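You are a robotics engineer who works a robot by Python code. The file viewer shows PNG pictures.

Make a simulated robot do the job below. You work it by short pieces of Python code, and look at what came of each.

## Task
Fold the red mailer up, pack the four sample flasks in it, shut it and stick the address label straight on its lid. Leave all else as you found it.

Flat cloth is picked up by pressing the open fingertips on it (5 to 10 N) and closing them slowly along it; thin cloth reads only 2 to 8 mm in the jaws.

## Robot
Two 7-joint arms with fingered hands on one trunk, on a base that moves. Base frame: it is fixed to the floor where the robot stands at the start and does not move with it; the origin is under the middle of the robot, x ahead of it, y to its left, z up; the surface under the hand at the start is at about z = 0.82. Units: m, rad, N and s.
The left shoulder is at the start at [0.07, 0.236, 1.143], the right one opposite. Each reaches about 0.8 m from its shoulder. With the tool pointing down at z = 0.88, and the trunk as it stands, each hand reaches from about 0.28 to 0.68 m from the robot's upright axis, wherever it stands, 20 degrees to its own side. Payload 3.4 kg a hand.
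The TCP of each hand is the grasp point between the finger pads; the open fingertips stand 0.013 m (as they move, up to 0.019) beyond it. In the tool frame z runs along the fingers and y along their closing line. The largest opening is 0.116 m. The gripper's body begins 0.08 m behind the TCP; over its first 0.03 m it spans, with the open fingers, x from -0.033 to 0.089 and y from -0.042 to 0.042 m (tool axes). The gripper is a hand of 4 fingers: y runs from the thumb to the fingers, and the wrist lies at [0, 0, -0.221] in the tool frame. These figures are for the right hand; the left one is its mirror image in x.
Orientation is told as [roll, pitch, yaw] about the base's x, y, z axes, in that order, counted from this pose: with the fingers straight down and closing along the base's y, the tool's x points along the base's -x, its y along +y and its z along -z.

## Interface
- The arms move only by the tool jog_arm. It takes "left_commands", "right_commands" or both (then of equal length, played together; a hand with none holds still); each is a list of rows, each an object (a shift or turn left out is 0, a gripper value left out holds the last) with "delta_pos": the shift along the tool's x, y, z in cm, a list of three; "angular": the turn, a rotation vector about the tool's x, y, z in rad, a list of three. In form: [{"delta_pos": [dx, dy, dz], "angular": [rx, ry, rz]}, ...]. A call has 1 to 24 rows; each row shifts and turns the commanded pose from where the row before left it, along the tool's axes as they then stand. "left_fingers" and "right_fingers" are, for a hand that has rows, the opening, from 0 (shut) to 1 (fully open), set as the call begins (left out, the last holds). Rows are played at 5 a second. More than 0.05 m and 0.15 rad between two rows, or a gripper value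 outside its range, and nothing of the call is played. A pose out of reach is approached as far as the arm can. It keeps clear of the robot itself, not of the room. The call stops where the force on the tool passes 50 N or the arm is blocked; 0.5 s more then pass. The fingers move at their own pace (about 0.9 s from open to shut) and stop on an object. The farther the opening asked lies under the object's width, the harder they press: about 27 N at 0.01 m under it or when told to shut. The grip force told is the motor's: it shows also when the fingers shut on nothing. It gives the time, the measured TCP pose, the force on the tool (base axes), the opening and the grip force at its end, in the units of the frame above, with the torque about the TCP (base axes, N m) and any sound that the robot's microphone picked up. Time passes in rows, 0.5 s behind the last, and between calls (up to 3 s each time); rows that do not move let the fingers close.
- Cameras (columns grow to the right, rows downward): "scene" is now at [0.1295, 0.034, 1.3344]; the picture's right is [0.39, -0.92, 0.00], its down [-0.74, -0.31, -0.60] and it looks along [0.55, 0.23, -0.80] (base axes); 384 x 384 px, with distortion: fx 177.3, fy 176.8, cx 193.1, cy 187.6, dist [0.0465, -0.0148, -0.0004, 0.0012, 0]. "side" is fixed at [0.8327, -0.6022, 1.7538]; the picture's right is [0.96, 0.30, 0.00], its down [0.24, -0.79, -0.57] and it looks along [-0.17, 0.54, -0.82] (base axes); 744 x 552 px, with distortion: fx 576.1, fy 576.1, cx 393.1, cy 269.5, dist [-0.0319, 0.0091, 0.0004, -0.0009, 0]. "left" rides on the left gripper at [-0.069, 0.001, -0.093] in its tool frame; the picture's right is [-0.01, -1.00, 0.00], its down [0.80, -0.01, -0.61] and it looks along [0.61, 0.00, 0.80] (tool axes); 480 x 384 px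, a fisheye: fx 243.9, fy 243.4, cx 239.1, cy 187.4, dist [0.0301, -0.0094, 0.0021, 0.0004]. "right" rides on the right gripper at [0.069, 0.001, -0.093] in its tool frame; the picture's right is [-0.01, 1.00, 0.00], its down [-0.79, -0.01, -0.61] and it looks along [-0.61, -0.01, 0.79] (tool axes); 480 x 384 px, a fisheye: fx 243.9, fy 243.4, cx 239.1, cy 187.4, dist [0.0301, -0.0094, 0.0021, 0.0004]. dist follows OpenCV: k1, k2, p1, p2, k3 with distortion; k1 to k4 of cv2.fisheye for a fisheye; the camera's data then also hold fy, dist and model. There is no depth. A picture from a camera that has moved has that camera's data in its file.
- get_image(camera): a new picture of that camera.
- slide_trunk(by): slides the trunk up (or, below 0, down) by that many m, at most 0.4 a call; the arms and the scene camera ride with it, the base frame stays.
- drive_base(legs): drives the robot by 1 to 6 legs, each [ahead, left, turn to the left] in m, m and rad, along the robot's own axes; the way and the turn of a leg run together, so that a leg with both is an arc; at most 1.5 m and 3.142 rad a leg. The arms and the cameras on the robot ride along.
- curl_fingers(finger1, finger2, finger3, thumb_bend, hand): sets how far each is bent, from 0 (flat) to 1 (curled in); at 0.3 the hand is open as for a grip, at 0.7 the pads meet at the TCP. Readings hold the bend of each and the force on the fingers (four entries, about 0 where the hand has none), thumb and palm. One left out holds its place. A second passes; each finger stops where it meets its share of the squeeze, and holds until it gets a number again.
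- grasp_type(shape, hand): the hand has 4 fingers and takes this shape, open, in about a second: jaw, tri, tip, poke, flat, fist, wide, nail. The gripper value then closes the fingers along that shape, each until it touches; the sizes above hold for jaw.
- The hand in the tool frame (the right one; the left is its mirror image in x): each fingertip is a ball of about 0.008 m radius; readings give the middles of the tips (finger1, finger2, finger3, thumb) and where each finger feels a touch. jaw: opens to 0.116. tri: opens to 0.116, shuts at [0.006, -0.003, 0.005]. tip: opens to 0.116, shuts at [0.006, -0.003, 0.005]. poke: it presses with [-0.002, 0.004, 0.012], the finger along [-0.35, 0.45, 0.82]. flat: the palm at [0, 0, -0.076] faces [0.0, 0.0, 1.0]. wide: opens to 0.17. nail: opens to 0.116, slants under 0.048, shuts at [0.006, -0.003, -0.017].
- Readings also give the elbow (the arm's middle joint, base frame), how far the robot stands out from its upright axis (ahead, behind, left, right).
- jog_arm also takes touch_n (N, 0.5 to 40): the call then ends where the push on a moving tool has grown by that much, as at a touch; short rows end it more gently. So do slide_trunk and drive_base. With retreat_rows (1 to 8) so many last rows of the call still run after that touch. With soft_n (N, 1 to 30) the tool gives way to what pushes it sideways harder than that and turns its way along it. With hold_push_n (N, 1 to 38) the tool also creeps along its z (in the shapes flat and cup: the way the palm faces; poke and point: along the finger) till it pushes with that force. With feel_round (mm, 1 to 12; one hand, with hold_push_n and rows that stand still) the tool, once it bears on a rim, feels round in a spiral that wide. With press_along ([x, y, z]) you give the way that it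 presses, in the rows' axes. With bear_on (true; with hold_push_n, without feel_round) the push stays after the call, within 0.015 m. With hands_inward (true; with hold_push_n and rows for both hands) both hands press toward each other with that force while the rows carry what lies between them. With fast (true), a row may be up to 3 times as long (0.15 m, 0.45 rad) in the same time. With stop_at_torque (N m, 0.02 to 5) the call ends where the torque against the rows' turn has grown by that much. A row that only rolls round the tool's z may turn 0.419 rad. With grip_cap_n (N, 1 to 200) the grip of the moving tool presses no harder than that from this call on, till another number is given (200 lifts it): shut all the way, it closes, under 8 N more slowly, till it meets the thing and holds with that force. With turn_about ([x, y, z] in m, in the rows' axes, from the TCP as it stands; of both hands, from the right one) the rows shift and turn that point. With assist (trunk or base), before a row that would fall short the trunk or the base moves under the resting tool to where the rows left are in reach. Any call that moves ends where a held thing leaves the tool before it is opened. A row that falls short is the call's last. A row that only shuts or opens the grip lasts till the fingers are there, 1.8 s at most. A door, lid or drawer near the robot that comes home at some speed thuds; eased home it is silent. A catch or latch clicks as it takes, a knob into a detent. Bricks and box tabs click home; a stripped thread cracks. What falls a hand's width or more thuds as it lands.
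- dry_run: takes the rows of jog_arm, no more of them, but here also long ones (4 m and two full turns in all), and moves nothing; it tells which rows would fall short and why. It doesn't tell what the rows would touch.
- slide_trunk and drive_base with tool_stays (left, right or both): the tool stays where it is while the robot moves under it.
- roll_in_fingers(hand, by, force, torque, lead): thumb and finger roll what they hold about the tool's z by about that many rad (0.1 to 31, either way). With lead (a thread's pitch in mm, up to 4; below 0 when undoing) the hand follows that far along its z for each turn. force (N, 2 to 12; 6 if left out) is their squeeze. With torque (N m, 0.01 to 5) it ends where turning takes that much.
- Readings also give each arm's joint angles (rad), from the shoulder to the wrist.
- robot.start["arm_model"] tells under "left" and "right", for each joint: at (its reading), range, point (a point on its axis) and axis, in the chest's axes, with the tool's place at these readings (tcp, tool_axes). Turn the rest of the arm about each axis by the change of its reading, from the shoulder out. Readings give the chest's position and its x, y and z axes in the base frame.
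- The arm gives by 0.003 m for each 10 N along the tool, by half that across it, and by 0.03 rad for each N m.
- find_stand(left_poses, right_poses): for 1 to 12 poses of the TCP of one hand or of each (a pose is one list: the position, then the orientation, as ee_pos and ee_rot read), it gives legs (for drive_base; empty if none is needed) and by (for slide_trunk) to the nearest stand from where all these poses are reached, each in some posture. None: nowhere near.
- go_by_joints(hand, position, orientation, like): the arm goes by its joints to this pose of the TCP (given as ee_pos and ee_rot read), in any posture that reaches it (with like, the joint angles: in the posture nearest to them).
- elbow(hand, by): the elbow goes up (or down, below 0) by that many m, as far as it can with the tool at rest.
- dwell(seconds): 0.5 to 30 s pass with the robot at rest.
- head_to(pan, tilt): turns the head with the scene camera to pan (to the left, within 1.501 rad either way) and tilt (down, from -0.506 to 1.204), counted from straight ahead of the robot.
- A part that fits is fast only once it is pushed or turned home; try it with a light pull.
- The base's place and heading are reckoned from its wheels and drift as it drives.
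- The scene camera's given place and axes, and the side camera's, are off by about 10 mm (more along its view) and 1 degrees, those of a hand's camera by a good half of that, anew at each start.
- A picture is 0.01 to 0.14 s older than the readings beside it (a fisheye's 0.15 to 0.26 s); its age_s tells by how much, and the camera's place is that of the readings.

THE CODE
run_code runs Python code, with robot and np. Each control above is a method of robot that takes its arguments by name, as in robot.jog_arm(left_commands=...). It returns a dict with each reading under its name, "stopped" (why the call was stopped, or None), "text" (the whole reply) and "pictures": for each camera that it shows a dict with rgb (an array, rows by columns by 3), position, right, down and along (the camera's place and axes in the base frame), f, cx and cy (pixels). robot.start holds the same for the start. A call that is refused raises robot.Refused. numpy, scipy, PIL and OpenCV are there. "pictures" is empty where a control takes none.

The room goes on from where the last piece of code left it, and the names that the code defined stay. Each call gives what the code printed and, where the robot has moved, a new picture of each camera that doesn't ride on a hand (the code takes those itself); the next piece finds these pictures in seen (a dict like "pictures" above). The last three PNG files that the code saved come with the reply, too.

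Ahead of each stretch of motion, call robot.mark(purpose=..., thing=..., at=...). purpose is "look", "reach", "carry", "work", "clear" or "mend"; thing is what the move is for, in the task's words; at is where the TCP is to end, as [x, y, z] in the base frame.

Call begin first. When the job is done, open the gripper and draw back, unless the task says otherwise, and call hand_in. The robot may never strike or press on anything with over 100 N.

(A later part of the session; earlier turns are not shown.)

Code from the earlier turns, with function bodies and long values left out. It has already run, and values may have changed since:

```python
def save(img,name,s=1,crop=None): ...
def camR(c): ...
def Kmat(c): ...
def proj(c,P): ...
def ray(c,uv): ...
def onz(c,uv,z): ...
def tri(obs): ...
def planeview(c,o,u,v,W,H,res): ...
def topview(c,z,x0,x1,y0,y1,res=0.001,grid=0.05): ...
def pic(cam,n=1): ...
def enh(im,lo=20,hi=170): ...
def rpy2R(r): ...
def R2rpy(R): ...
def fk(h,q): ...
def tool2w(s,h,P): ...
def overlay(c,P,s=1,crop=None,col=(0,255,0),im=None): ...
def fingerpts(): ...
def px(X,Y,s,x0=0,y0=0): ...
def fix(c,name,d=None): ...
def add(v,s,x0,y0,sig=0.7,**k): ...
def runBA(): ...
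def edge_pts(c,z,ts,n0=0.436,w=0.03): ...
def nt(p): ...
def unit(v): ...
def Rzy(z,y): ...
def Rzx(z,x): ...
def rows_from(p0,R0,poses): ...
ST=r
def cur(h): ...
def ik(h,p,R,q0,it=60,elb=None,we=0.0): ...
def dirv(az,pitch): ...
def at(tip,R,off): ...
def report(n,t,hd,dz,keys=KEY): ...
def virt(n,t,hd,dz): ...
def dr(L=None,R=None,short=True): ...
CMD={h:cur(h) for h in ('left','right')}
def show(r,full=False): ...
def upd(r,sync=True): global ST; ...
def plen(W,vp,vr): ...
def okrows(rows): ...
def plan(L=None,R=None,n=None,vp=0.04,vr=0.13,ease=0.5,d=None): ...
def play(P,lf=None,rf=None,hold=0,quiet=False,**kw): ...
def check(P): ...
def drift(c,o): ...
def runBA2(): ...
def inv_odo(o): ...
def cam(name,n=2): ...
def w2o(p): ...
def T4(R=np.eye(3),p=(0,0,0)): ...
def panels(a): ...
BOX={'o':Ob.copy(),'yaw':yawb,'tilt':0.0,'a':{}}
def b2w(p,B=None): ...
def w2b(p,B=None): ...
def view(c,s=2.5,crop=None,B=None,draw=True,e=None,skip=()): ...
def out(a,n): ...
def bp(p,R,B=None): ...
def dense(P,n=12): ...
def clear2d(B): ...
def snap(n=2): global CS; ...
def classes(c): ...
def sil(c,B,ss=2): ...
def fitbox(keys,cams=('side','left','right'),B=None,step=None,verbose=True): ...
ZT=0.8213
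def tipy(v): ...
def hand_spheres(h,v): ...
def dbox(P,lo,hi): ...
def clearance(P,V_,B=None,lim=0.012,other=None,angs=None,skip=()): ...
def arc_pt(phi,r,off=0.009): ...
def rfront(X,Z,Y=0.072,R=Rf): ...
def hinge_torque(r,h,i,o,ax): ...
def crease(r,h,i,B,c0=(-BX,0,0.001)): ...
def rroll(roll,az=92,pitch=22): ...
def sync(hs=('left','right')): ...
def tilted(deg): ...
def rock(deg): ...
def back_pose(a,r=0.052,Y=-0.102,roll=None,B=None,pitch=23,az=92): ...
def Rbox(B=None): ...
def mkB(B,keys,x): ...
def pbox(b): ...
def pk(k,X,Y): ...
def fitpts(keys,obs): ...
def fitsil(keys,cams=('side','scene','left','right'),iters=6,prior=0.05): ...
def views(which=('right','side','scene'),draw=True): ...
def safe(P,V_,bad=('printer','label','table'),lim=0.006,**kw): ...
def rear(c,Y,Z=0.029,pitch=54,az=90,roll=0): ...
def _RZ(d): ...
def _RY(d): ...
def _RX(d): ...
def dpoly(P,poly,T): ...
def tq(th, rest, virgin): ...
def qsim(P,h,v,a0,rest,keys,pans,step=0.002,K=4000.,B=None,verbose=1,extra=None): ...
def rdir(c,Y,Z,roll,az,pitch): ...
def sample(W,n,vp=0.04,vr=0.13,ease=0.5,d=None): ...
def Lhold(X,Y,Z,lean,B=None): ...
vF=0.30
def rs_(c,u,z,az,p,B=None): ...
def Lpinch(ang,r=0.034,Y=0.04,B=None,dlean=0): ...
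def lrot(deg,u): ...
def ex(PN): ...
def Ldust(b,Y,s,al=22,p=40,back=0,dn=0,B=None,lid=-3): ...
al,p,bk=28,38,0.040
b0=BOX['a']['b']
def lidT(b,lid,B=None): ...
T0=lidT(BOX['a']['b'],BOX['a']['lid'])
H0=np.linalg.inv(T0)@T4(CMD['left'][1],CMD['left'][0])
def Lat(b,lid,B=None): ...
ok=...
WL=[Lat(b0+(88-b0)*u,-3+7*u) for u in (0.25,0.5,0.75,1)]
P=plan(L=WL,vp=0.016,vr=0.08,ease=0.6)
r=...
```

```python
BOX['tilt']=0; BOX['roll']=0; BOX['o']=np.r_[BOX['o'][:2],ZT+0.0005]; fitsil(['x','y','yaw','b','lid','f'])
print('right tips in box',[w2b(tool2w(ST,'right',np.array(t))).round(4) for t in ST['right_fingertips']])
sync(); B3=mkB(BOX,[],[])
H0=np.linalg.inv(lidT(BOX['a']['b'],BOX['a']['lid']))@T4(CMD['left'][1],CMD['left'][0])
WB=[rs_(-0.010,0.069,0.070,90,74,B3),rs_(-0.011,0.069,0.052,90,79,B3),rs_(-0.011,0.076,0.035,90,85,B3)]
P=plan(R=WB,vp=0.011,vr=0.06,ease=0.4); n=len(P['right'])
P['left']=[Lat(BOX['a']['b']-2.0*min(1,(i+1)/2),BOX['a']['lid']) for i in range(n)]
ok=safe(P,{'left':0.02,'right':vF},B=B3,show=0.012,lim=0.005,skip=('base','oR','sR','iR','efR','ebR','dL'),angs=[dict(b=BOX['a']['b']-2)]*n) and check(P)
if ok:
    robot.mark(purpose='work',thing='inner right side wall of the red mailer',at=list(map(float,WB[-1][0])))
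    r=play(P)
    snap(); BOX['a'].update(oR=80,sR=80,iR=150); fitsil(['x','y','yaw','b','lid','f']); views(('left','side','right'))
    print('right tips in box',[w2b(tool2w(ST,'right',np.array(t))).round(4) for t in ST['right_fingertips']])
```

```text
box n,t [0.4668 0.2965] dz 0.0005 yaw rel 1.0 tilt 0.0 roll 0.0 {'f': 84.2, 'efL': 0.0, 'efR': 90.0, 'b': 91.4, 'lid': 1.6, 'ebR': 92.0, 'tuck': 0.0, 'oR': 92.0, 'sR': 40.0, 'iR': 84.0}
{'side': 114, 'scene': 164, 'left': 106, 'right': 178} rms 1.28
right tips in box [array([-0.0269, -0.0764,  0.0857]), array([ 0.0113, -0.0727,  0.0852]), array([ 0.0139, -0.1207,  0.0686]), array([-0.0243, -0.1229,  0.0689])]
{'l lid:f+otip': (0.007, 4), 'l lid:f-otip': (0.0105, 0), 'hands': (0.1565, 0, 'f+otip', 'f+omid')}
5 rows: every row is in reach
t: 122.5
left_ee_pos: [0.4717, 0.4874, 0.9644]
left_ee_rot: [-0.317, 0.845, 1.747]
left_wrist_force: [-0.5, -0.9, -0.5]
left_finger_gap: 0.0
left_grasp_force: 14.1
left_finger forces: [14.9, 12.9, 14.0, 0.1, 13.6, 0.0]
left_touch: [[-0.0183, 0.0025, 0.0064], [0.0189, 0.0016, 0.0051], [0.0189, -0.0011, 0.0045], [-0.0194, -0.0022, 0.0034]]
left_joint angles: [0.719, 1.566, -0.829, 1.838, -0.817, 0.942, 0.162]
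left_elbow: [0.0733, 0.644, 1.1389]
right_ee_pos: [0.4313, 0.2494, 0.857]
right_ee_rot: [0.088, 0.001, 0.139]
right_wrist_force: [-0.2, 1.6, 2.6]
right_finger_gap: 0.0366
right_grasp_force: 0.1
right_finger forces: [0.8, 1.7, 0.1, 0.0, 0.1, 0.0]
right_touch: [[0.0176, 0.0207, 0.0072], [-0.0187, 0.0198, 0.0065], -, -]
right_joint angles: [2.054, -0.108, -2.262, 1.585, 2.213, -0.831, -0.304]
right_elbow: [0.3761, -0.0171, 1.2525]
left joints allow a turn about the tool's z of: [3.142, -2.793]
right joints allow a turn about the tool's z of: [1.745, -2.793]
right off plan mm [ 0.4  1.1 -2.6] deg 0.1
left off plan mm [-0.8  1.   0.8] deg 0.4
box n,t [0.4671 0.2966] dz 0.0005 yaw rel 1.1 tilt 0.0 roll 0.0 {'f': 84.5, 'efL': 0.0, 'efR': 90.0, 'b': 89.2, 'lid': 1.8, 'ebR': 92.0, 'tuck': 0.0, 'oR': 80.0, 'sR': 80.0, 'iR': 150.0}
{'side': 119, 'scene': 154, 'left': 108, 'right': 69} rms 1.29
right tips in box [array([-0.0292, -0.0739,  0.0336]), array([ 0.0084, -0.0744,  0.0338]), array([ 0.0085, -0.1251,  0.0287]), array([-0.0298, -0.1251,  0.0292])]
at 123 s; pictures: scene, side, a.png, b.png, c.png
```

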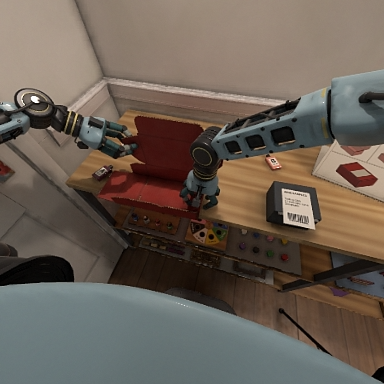

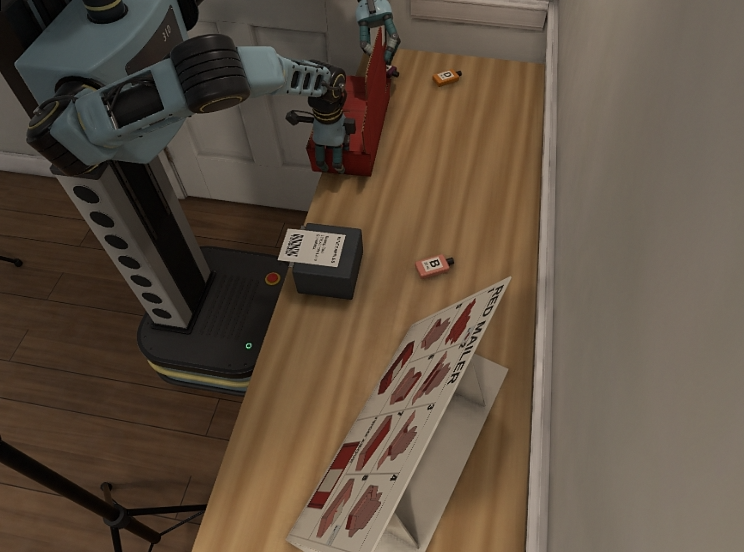

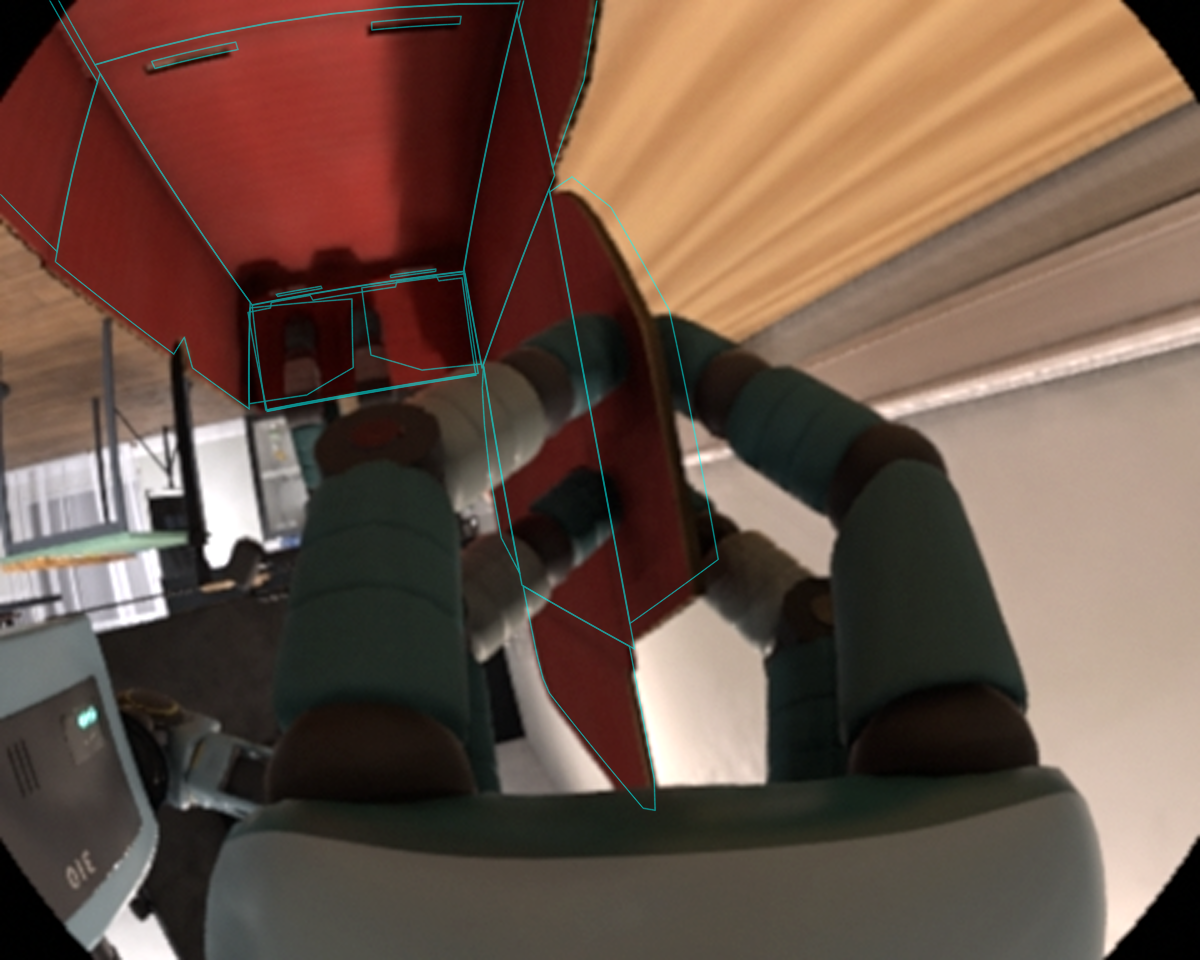

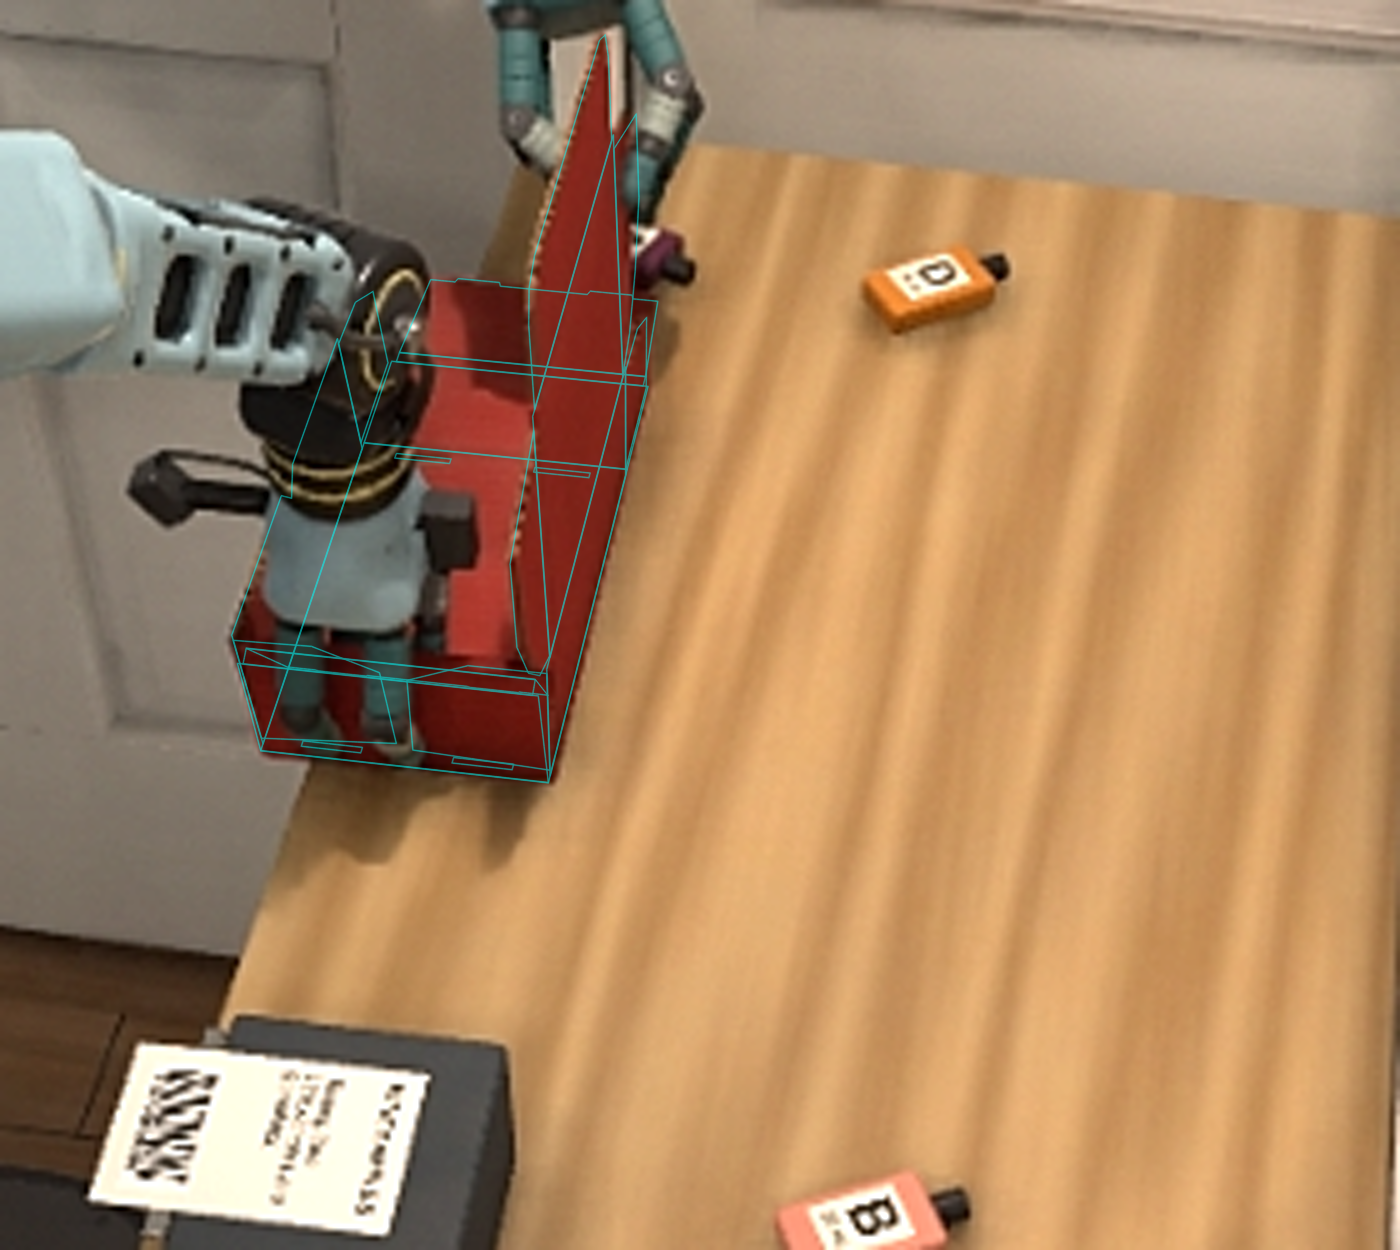

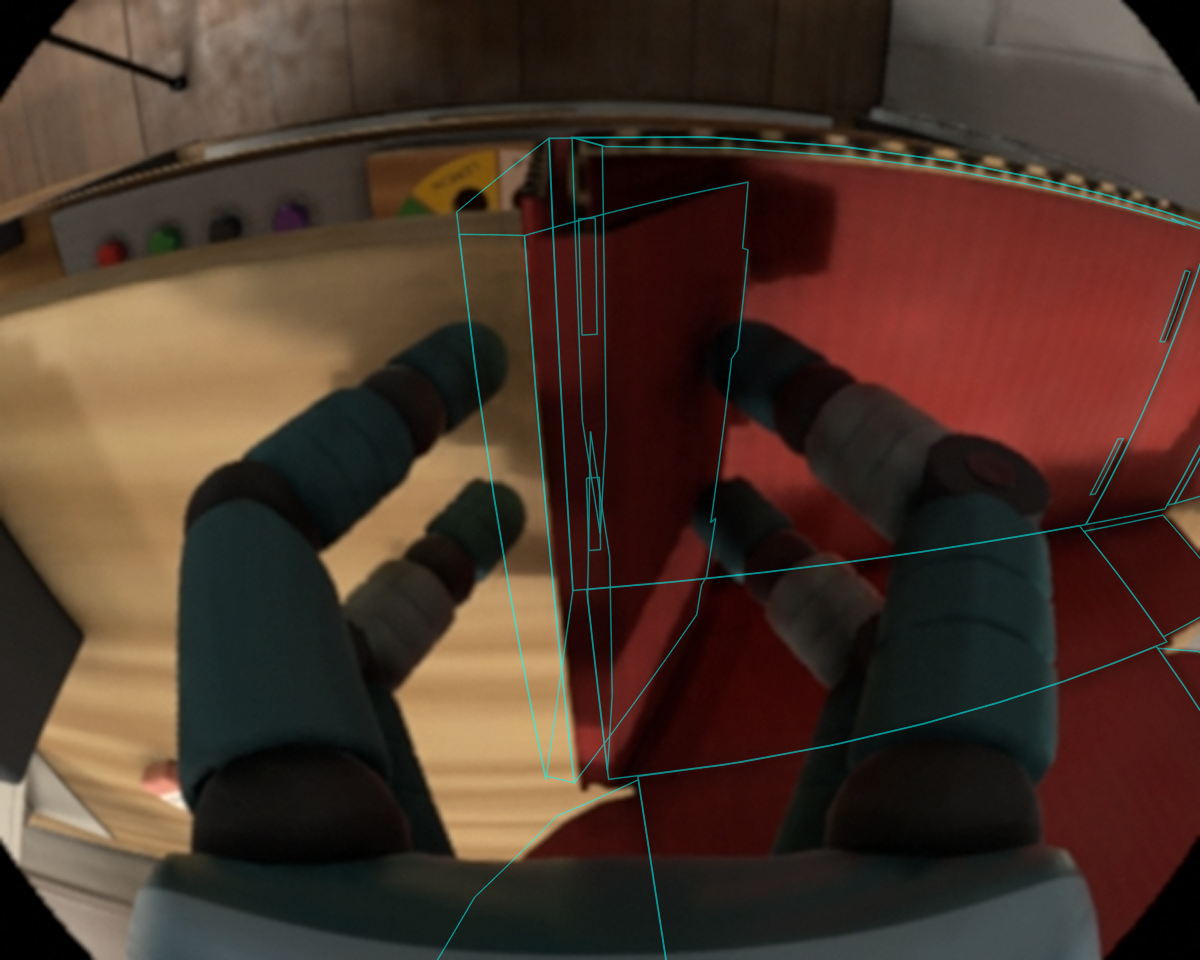

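```python
sync(('right',))
def Rpinch(c,u,z,p=90,B=None): return bp(*at([c,-u,z],rroll(0,90,min(p,89.9)),[0,0,0.005]),B)
tg=Rpinch(-0.011,0.1050,0.032,89)
P=plan(R=[tg],n=2,ease=0.3)
robot.mark(purpose='work',thing='inner right side wall of the red mailer, pressed out against the ears',at=list(map(float,tg[0])))
r=play(P,rf=0.0,hold=3,grip_cap_n=16); print([k for k in r if 'sound' in k or 'hear' in k])
snap(); BOX['a'].update(oR=90,sR=90,iR=180); views(('left','side','right'))
print('right tips in box',[w2b(tool2w(ST,'right',np.array(t))).round(4) for t in ST['right_fingertips']])
```

```text
t: 124.2
left_ee_pos: [0.4714, 0.4889, 0.9648]
left_ee_rot: [-0.317, 0.845, 1.747]
left_wrist_force: [0.0, 2.3, 1.1]
left_mean force: [-0.21, -1.04, 0.31]
left_finger_gap: 0.0
left_grasp_force: 14.1
left_finger forces: [14.3, 13.3, 14.2, 0.0, 13.9, 0.0]
left_touch: [[-0.0191, 0.0022, 0.0054], [0.0188, 0.0017, 0.0047], [0.019, -0.0011, 0.0038], [-0.0183, -0.002, 0.003]]
left_joint angles: [0.719, 1.567, -0.829, 1.836, -0.815, 0.944, 0.161]
left_elbow: [0.0733, 0.644, 1.1389]
right_ee_pos: [0.4331, 0.2432, 0.8603]
right_ee_rot: [0.014, -0.005, 0.138]
right_wrist_force: [0.6, -2.1, -0.1]
right_mean force: [0.12, 0.98, 0.37]
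right_finger_gap: 0.017
right_grasp_force: 16.3
right_finger forces: [5.0, 4.2, 6.9, 0.0, 4.9, 0.1]
right_touch: [[0.019, 0.0155, 0.004], [-0.0191, 0.0151, 0.004], [-0.019, -0.001, 0.0029], [0.0193, -0.0022, 0.0018]]
right_joint angles: [2.03, -0.119, -2.224, 1.553, 2.154, -0.939, -0.262]
right_elbow: [0.3738, -0.015, 1.2446]
right joints allow a turn about the tool's z of: [1.745, -2.793]
right off plan mm [ 1.3 -1.9  1.5] deg 0.4
[]
right tips in box [array([-0.0283, -0.086 ,  0.0358]), array([ 0.0092, -0.0861,  0.0355]), array([ 0.0096, -0.1149,  0.0357]), array([-0.0286, -0.1148,  0.0369])]
at 124 s; pictures: scene, side, a.png, b.png, c.png
```

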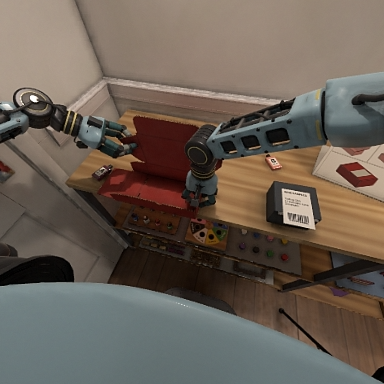

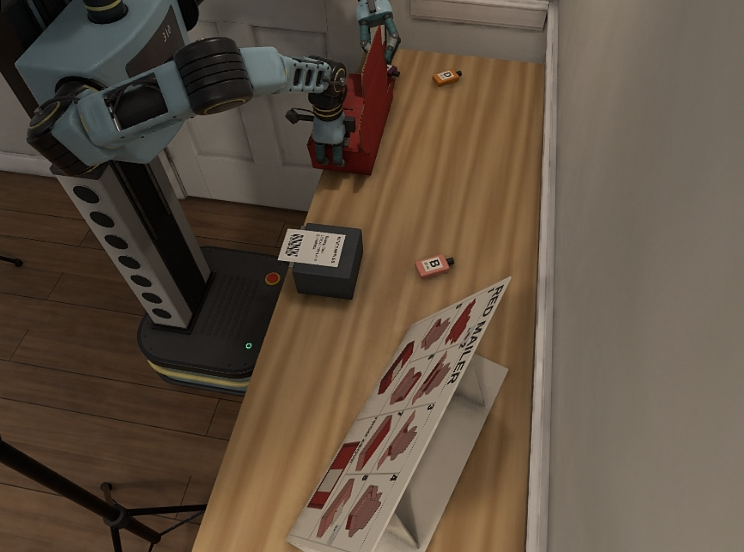

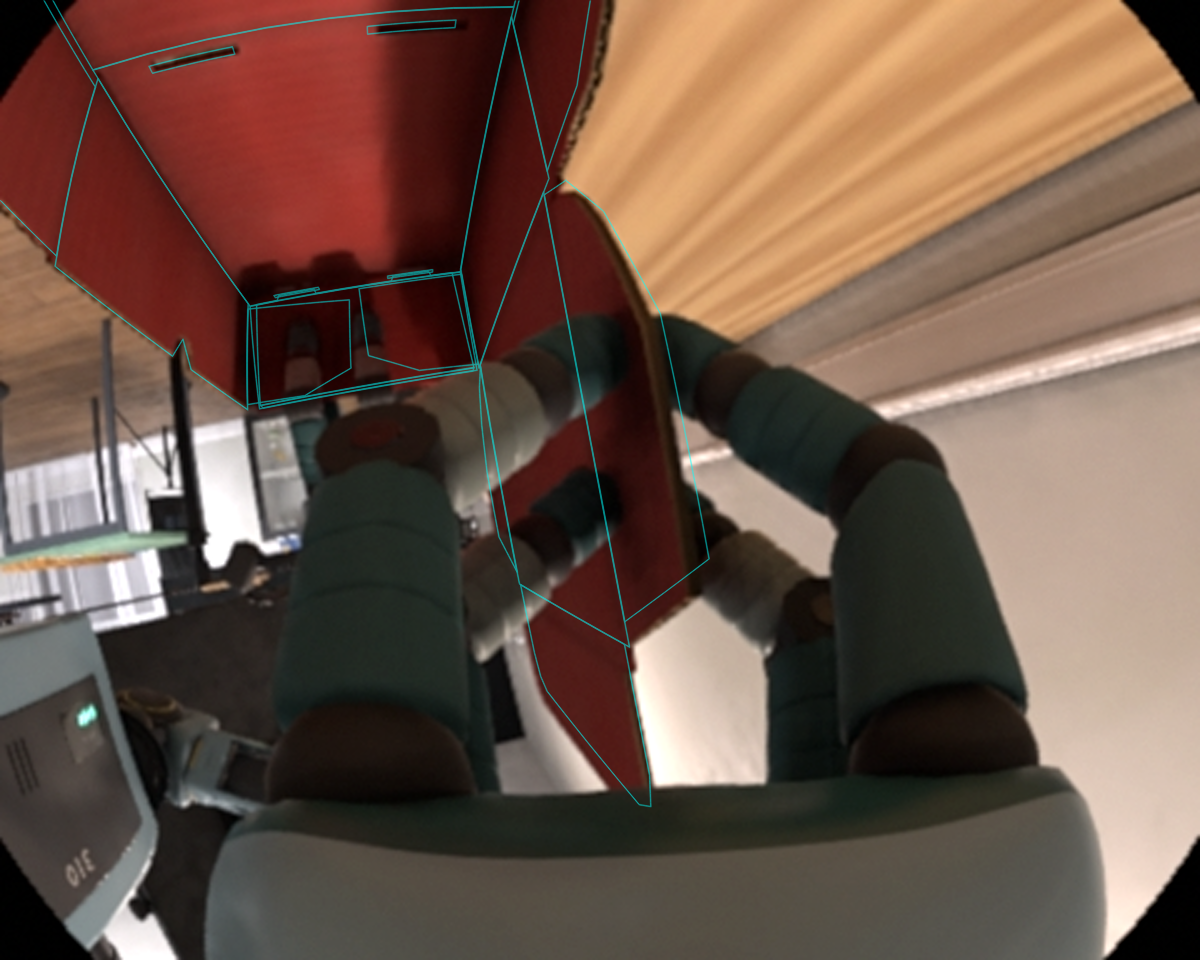

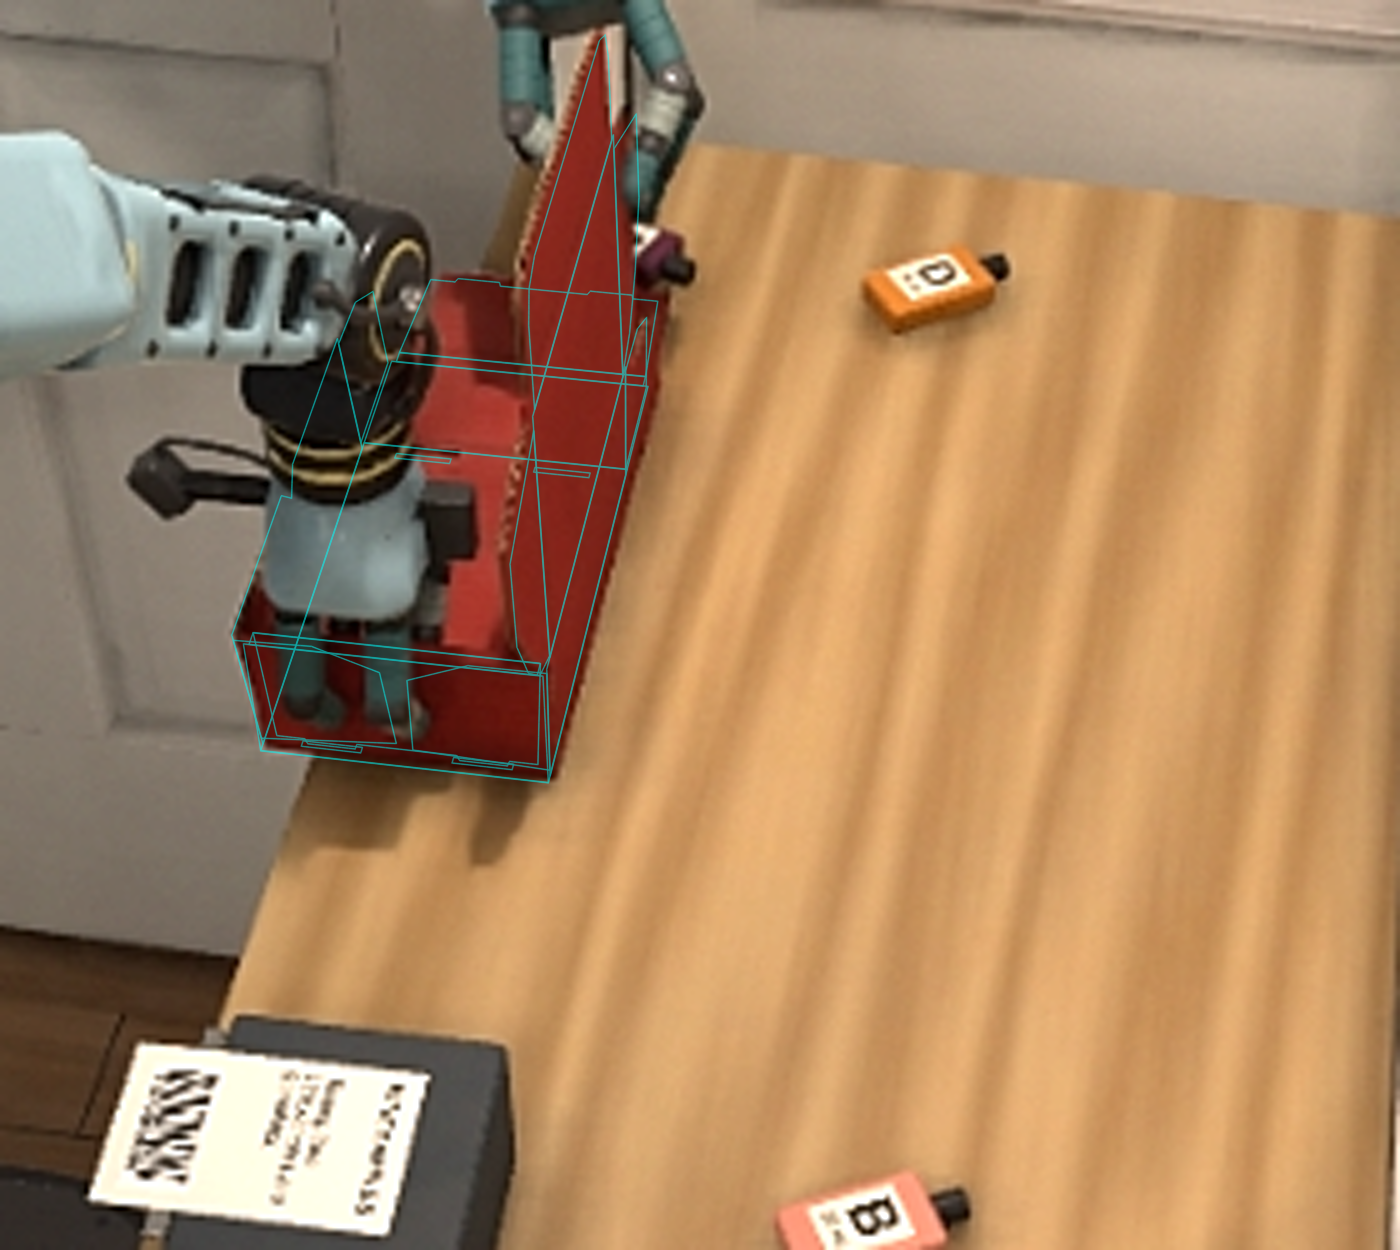

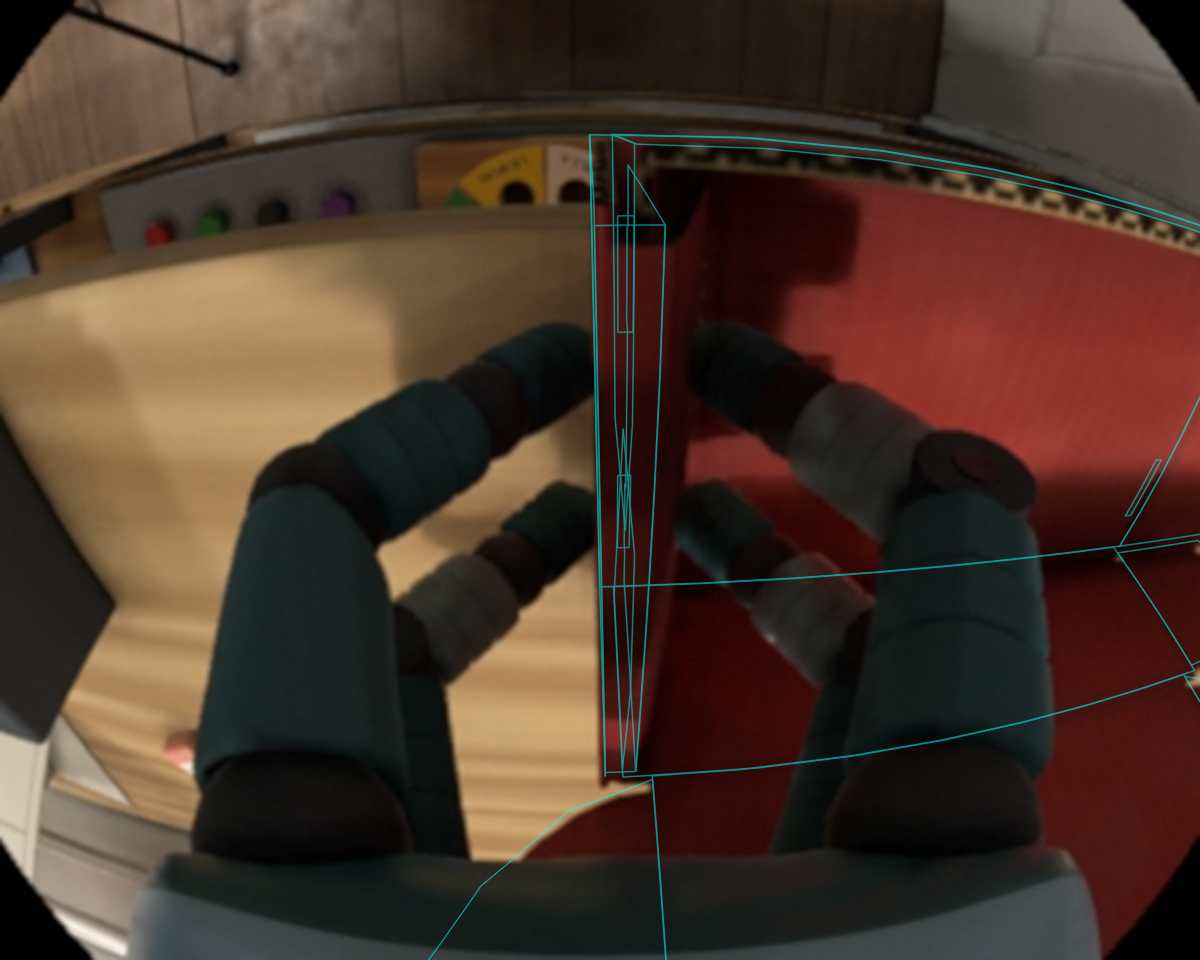

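```python
r=upd(robot.jog_arm(right_commands=[{'delta_pos':[0,0,0]}]*4,right_fingers=0.0,grip_cap_n=200),False); print(r['text'])
snap(); out(view(CS['right'],4,(170,30,330,340),e=(0,90),draw=False),'a.png'); out(view(CS['left'],8,(80,90,220,180),e=(0,70),draw=False),'b.png')
```

```text
t: 125.3
left_ee_pos: [0.4721, 0.4891, 0.9646]
left_ee_rot: [-0.323, 0.847, 1.744]
left_wrist_force: [1.0, 4.0, 1.2]
left_mean force: [0.23, 3.99, 1.44]
left_moment: [-0.03, 0.01, -0.01]
left_finger_gap: 0.0
left_grasp_force: 14.8
left_shape: jaw
left_bend: [0.7, 0.71, 0.71, 0.7]
left_finger forces: [14.3, 13.0, 14.4, 0.0, 13.9, 0.1]
left_fingertips: [[-0.0193, 0.0067, 0.0054], [0.0187, 0.007, 0.0037], [0.0187, -0.0066, 0.0046], [-0.0194, -0.0069, 0.005]]
left_touch: [[-0.0194, 0.0014, 0.0065], [0.0189, 0.002, 0.0048], [0.0195, -0.0014, 0.0043], [-0.0195, -0.0021, 0.0033]]
left_joint angles: [0.719, 1.569, -0.829, 1.834, -0.812, 0.942, 0.157]
left_elbow: [0.0733, 0.644, 1.1389]
right_ee_pos: [0.4329, 0.2432, 0.8603]
right_ee_rot: [0.012, -0.001, 0.134]
right_wrist_force: [-1.0, -3.0, -0.9]
right_mean force: [-0.23, -4.19, -0.02]
right_moment: [0.01, 0.02, -0.07]
right_finger_gap: 0.0118
right_grasp_force: 27.0
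right_shape: jaw
right_bend: [0.65, 0.66, 0.73, 0.78]
right_finger forces: [18.5, 16.3, 20.8, 0.0, 17.8, 0.1]
right_fingertips: [[0.0191, 0.016, 0.0025], [-0.0189, 0.0147, 0.0023], [-0.0188, -0.0044, 0.0017], [0.0192, -0.0039, 0.0012]]
right_touch: [[0.0193, 0.011, 0.0025], [-0.0179, 0.0103, 0.0024], [-0.0191, 0.0011, 0.0019], [0.019, 0.0017, 0.0006]]
right_joint angles: [2.03, -0.119, -2.225, 1.555, 2.154, -0.937, -0.258]
right_elbow: [0.3746, -0.0138, 1.2475]
right joints allow a turn about the tool's z of: [1.745, -2.793]
trunk travel left (down, up): [-0.65, 0.29]
robot x, y, heading: [0.0325, 0.1302, 0.122]
stands out: [0.513, 0.263, 0.57, 0.293]
chest position: [0.0382, 0.1306, 1.1429]
chest axes: [[0.9924, 0.1229, -0.0025], [-0.1229, 0.9924, -0.0019], [0.0022, 0.0022, 1.0]]
head pan, tilt: [0.25, 0.951]
at 125 s; pictures: scene, side, a.png, b.png
```

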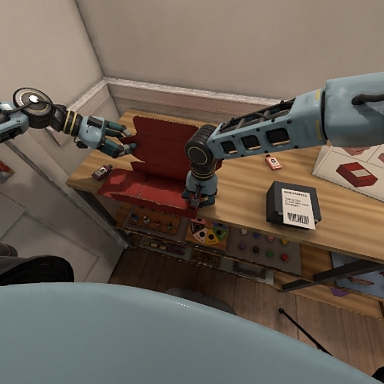

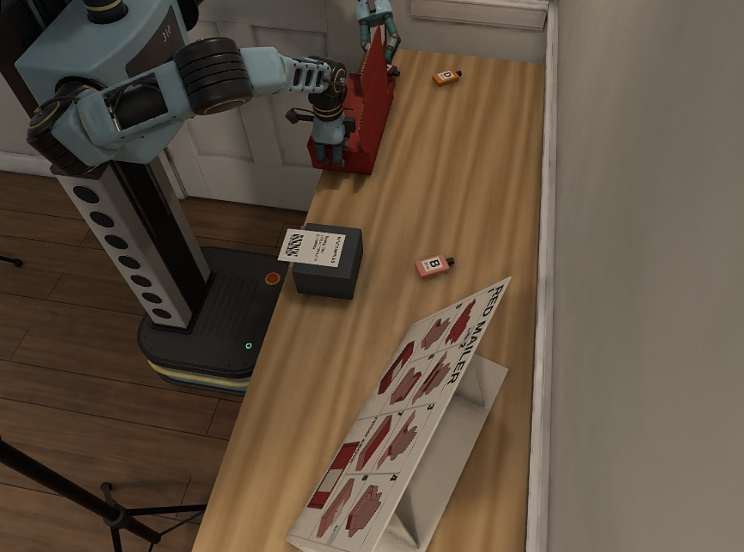

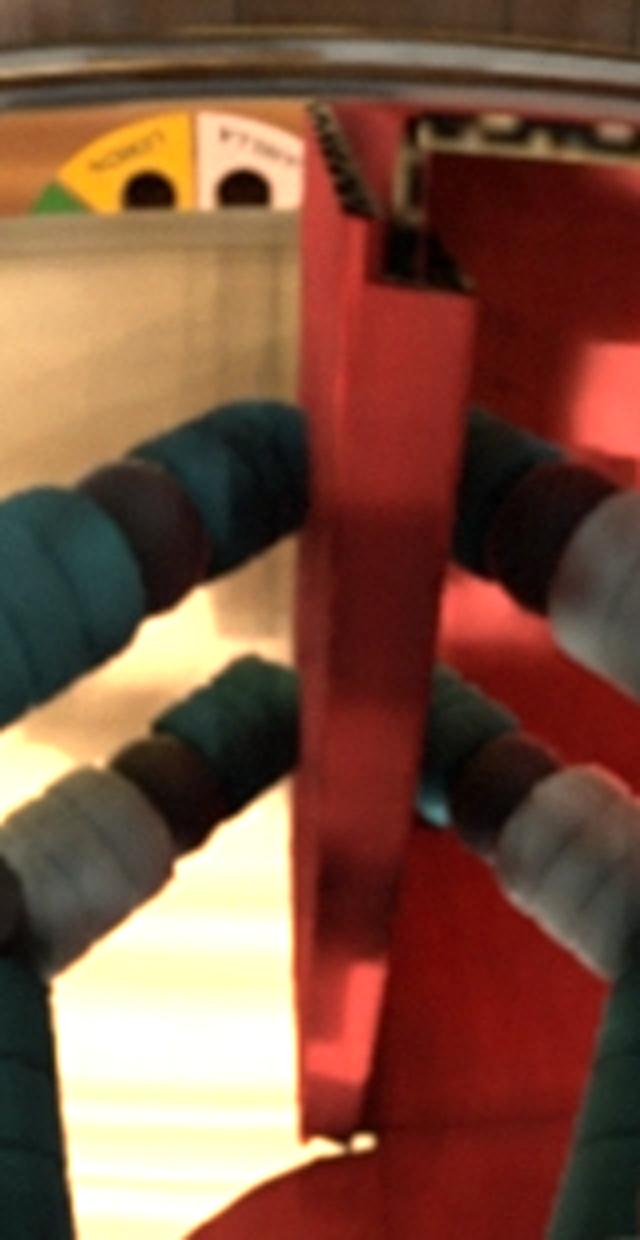

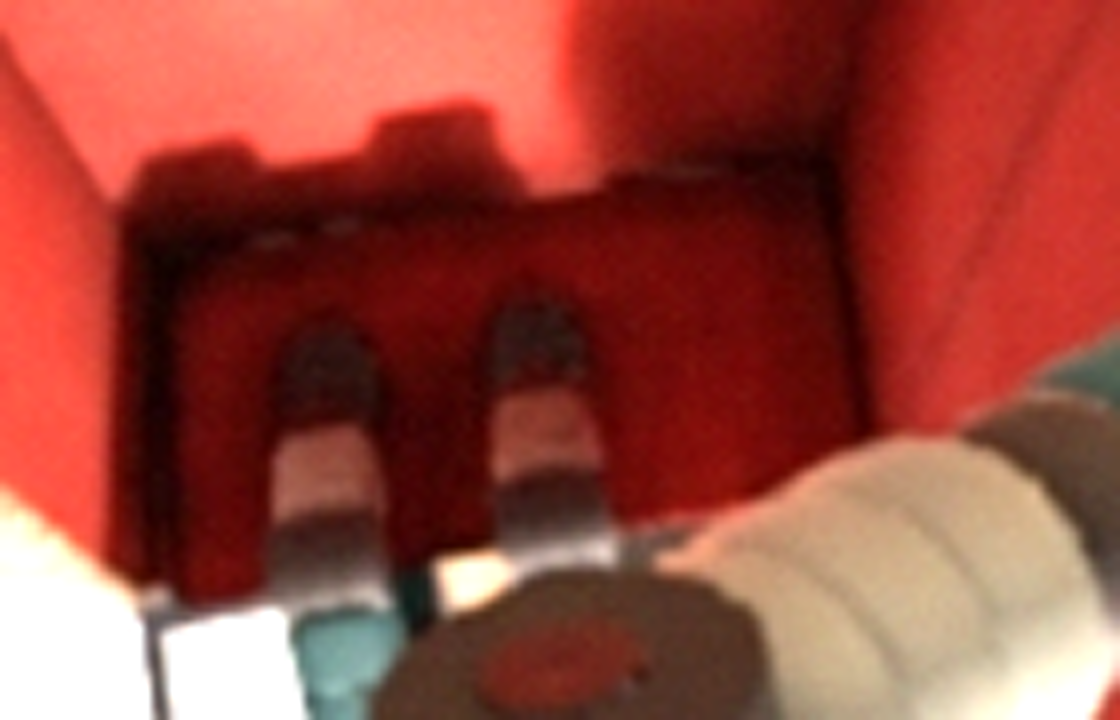

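```python
robot.mark(purpose='work',thing='right side wall of the red mailer, tabs pressed into their slots',at=list(map(float,cur('right')[0]-[0,0,0.004])))
r=upd(robot.jog_arm(right_commands=[{'delta_pos':[0,-0.1,0.25]},{'delta_pos':[0,-0.05,0.25]},{'delta_pos':[0,0,0.25]},{'delta_pos':[0,0,0]},{'delta_pos':[0,0,0]}]),False); print(r['text'])
snap(); out(view(CS['right'],4,(170,30,330,340),e=(0,90),draw=False),'a.png'); out(view(CS['left'],8,(80,90,220,180),e=(0,70),draw=False),'b.png')
```

```text
t: 126.4
left_ee_pos: [0.4719, 0.489, 0.9638]
left_ee_rot: [-0.322, 0.845, 1.746]
left_wrist_force: [0.6, 3.5, 0.9]
left_mean force: [0.04, 3.3, 0.64]
left_moment: [0.08, 0.04, 0.01]
left_finger_gap: 0.0
left_grasp_force: 14.2
left_shape: jaw
left_bend: [0.7, 0.7, 0.71, 0.7]
left_finger forces: [14.6, 12.4, 13.9, 0.1, 14.1, 0.1]
left_fingertips: [[-0.0193, 0.0067, 0.0054], [0.0187, 0.007, 0.0037], [0.0187, -0.0066, 0.0046], [-0.0193, -0.0066, 0.0038]]
left_touch: [[-0.0195, 0.0017, 0.0057], [0.0184, 0.002, 0.0049], [0.0186, -0.0005, 0.0043], [-0.0193, -0.002, 0.003]]
left_joint angles: [0.717, 1.566, -0.831, 1.834, -0.815, 0.941, 0.157]
left_elbow: [0.072, 0.6436, 1.1395]
right_ee_pos: [0.432, 0.2428, 0.8558]
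right_ee_rot: [0.016, -0.005, 0.137]
right_wrist_force: [0.4, -3.4, 7.6]
right_mean force: [0.17, -3.11, 7.63]
right_moment: [0.08, 0.06, -0.05]
right_finger_gap: 0.0121
right_grasp_force: 27.2
right_shape: jaw
right_bend: [0.65, 0.66, 0.73, 0.78]
right_finger forces: [19.7, 18.3, 21.6, 0.0, 20.1, 0.1]
right_fingertips: [[0.0191, 0.016, 0.0025], [-0.0189, 0.0147, 0.0023], [-0.0188, -0.0044, 0.0017], [0.0192, -0.0039, 0.0012]]
right_touch: [[0.0187, 0.0107, 0.0023], [-0.0182, 0.0103, 0.0022], [-0.0187, 0.0009, 0.0021], [0.0191, 0.0016, 0.0003]]
right_joint angles: [1.998, -0.108, -2.211, 1.55, 2.112, -0.944, -0.243]
right_elbow: [0.3795, -0.0173, 1.2375]
right joints allow a turn about the tool's z of: [1.92, -2.793]
trunk travel left (down, up): [-0.65, 0.29]
robot x, y, heading: [0.0326, 0.1302, 0.122]
stands out: [0.512, 0.263, 0.569, 0.294]
chest position: [0.0375, 0.1281, 1.1443]
chest axes: [[0.9924, 0.1229, -0.0016], [-0.1229, 0.9924, -0.0016], [0.0014, 0.0018, 1.0]]
head pan, tilt: [0.25, 0.951]
at 126 s; pictures: scene, side, a.png, b.png
```

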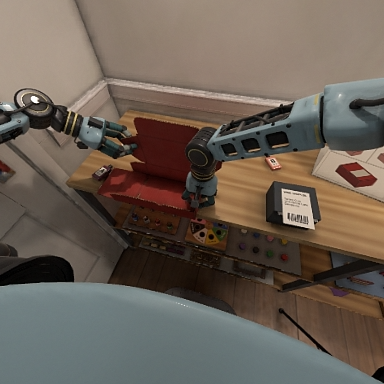

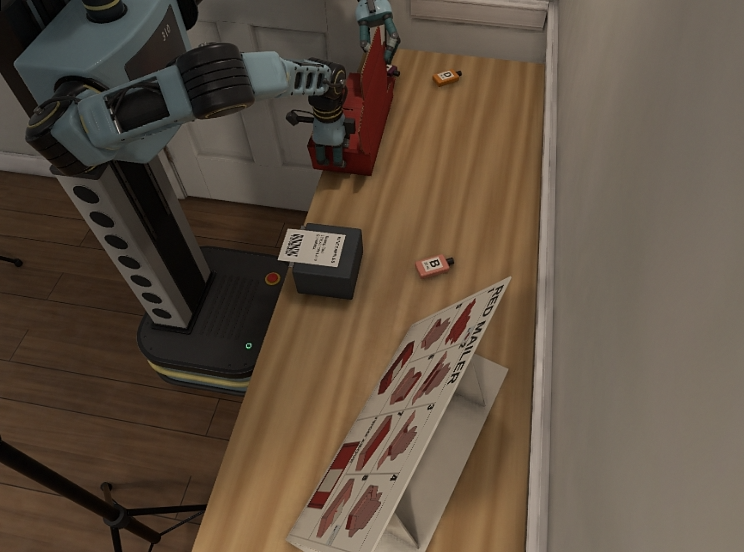

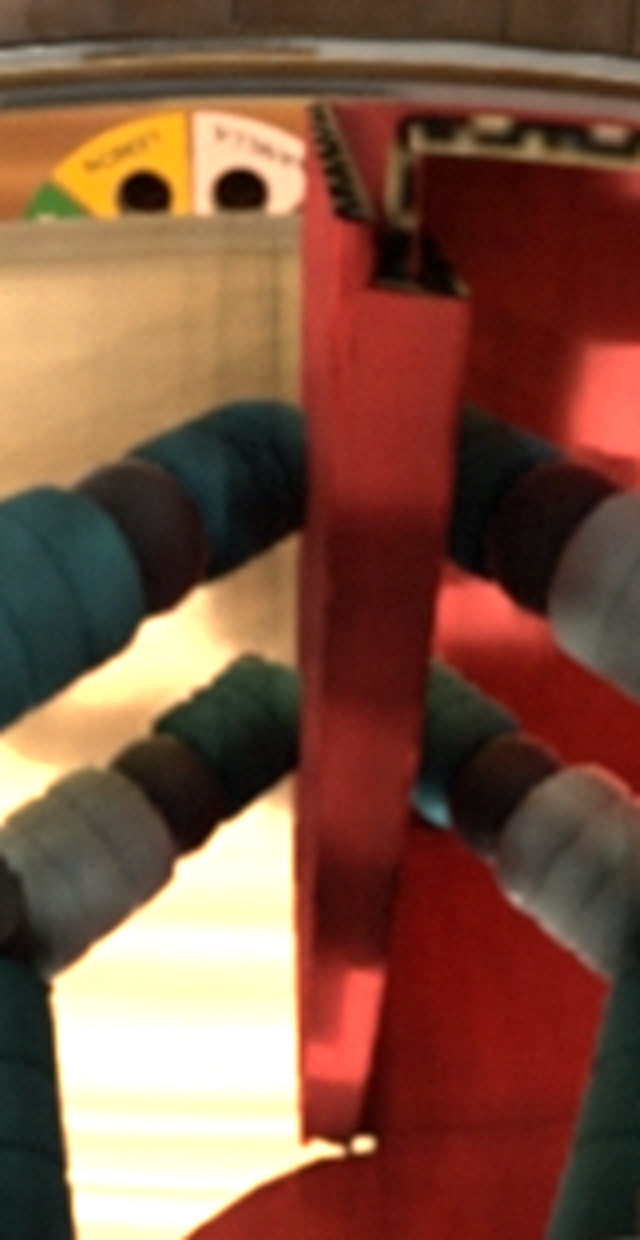

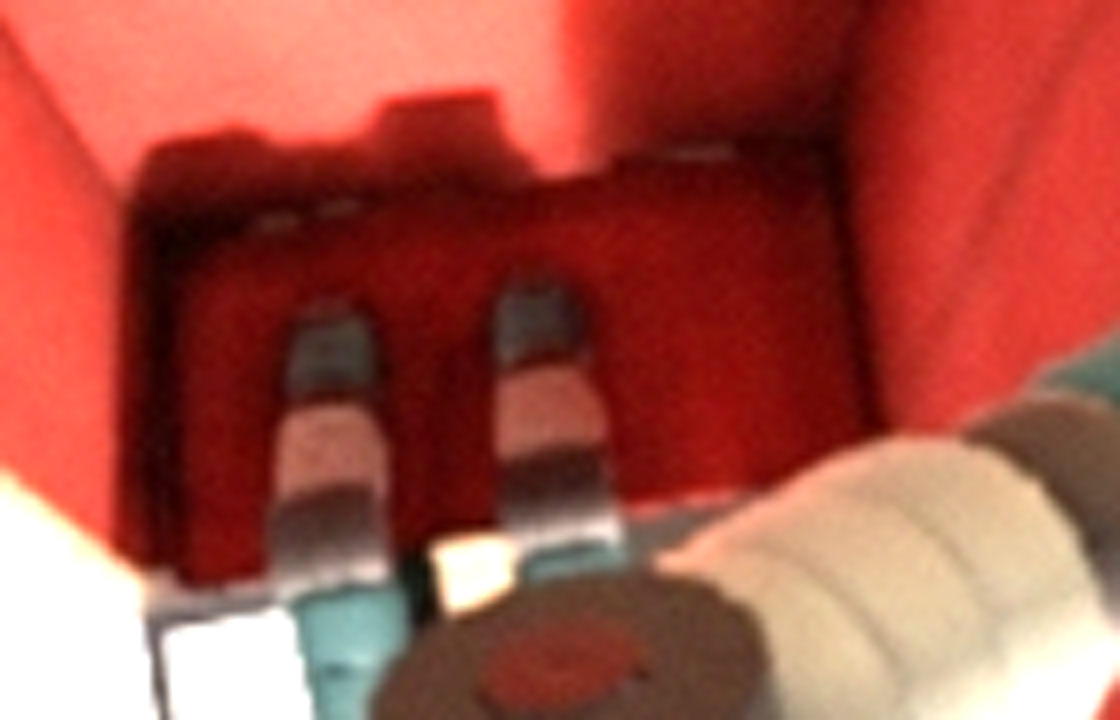

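```python
r=upd(robot.jog_arm(right_commands=[{'delta_pos':[0,0,0.1]}]+[{'delta_pos':[0,0,0.2]}]*5+[{'delta_pos':[0,0,0]}]*2,right_fingers=0.0,grip_cap_n=9),False); print(r['text'])
snap(); out(view(CS['right'],4,(170,30,330,340),e=(0,90),draw=False),'a.png'); out(view(CS['left'],8,(80,90,220,180),e=(0,70),draw=False),'b.png')
```

```text
t: 128.2
left_ee_pos: [0.4716, 0.4888, 0.964]
left_ee_rot: [-0.321, 0.846, 1.747]
left_wrist_force: [-0.6, 3.0, 0.9]
left_mean force: [0.04, 3.52, 1.55]
left_moment: [0.07, 0.07, -0.02]
left_finger_gap: 0.0
left_grasp_force: 13.8
left_shape: jaw
left_bend: [0.7, 0.7, 0.71, 0.7]
left_finger forces: [14.6, 13.2, 14.4, 0.0, 14.0, 0.0]
left_fingertips: [[-0.0193, 0.0067, 0.0054], [0.0187, 0.007, 0.0037], [0.0187, -0.0066, 0.0046], [-0.0193, -0.0066, 0.0038]]
left_touch: [[-0.0188, 0.002, 0.0054], [0.0193, 0.0023, 0.005], [0.0178, -0.001, 0.0038], [-0.0187, -0.0016, 0.0032]]
left_joint angles: [0.719, 1.564, -0.831, 1.831, -0.817, 0.942, 0.157]
left_elbow: [0.0709, 0.6454, 1.1365]
right_ee_pos: [0.4318, 0.2426, 0.847]
right_ee_rot: [0.016, -0.008, 0.134]
right_wrist_force: [0.3, -3.8, 12.9]
right_mean force: [-0.28, -4.72, 13.77]
right_moment: [0.04, 0.0, -0.01]
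right_finger_gap: 0.0121
right_grasp_force: 9.3
right_shape: jaw
right_bend: [0.65, 0.65, 0.72, 0.76]
right_finger forces: [4.4, 3.9, 7.2, 0.0, 5.1, 0.1]
right_fingertips: [[0.0184, 0.0165, 0.002], [-0.0191, 0.0161, 0.0026], [-0.0188, -0.0051, 0.0019], [0.0198, -0.0044, 0.0018]]
right_touch: [[0.0186, 0.0108, 0.0024], [-0.0185, 0.0096, 0.002], [-0.019, 0.0003, 0.0022], [0.0187, 0.0024, 0.0022]]
right_joint angles: [1.977, -0.115, -2.222, 1.539, 2.096, -0.932, -0.239]
right_elbow: [0.3783, -0.0112, 1.2339]
right joints allow a turn about the tool's z of: [1.92, -2.793]
trunk travel left (down, up): [-0.65, 0.29]
robot x, y, heading: [0.0325, 0.1302, 0.122]
stands out: [0.512, 0.263, 0.569, 0.294]
chest position: [0.0366, 0.1299, 1.1422]
chest axes: [[0.9924, 0.1229, -0.0008], [-0.1229, 0.9924, -0.0015], [0.0007, 0.0016, 1.0]]
head pan, tilt: [0.25, 0.951]
at 128 s; pictures: scene, side, a.png, b.png
```

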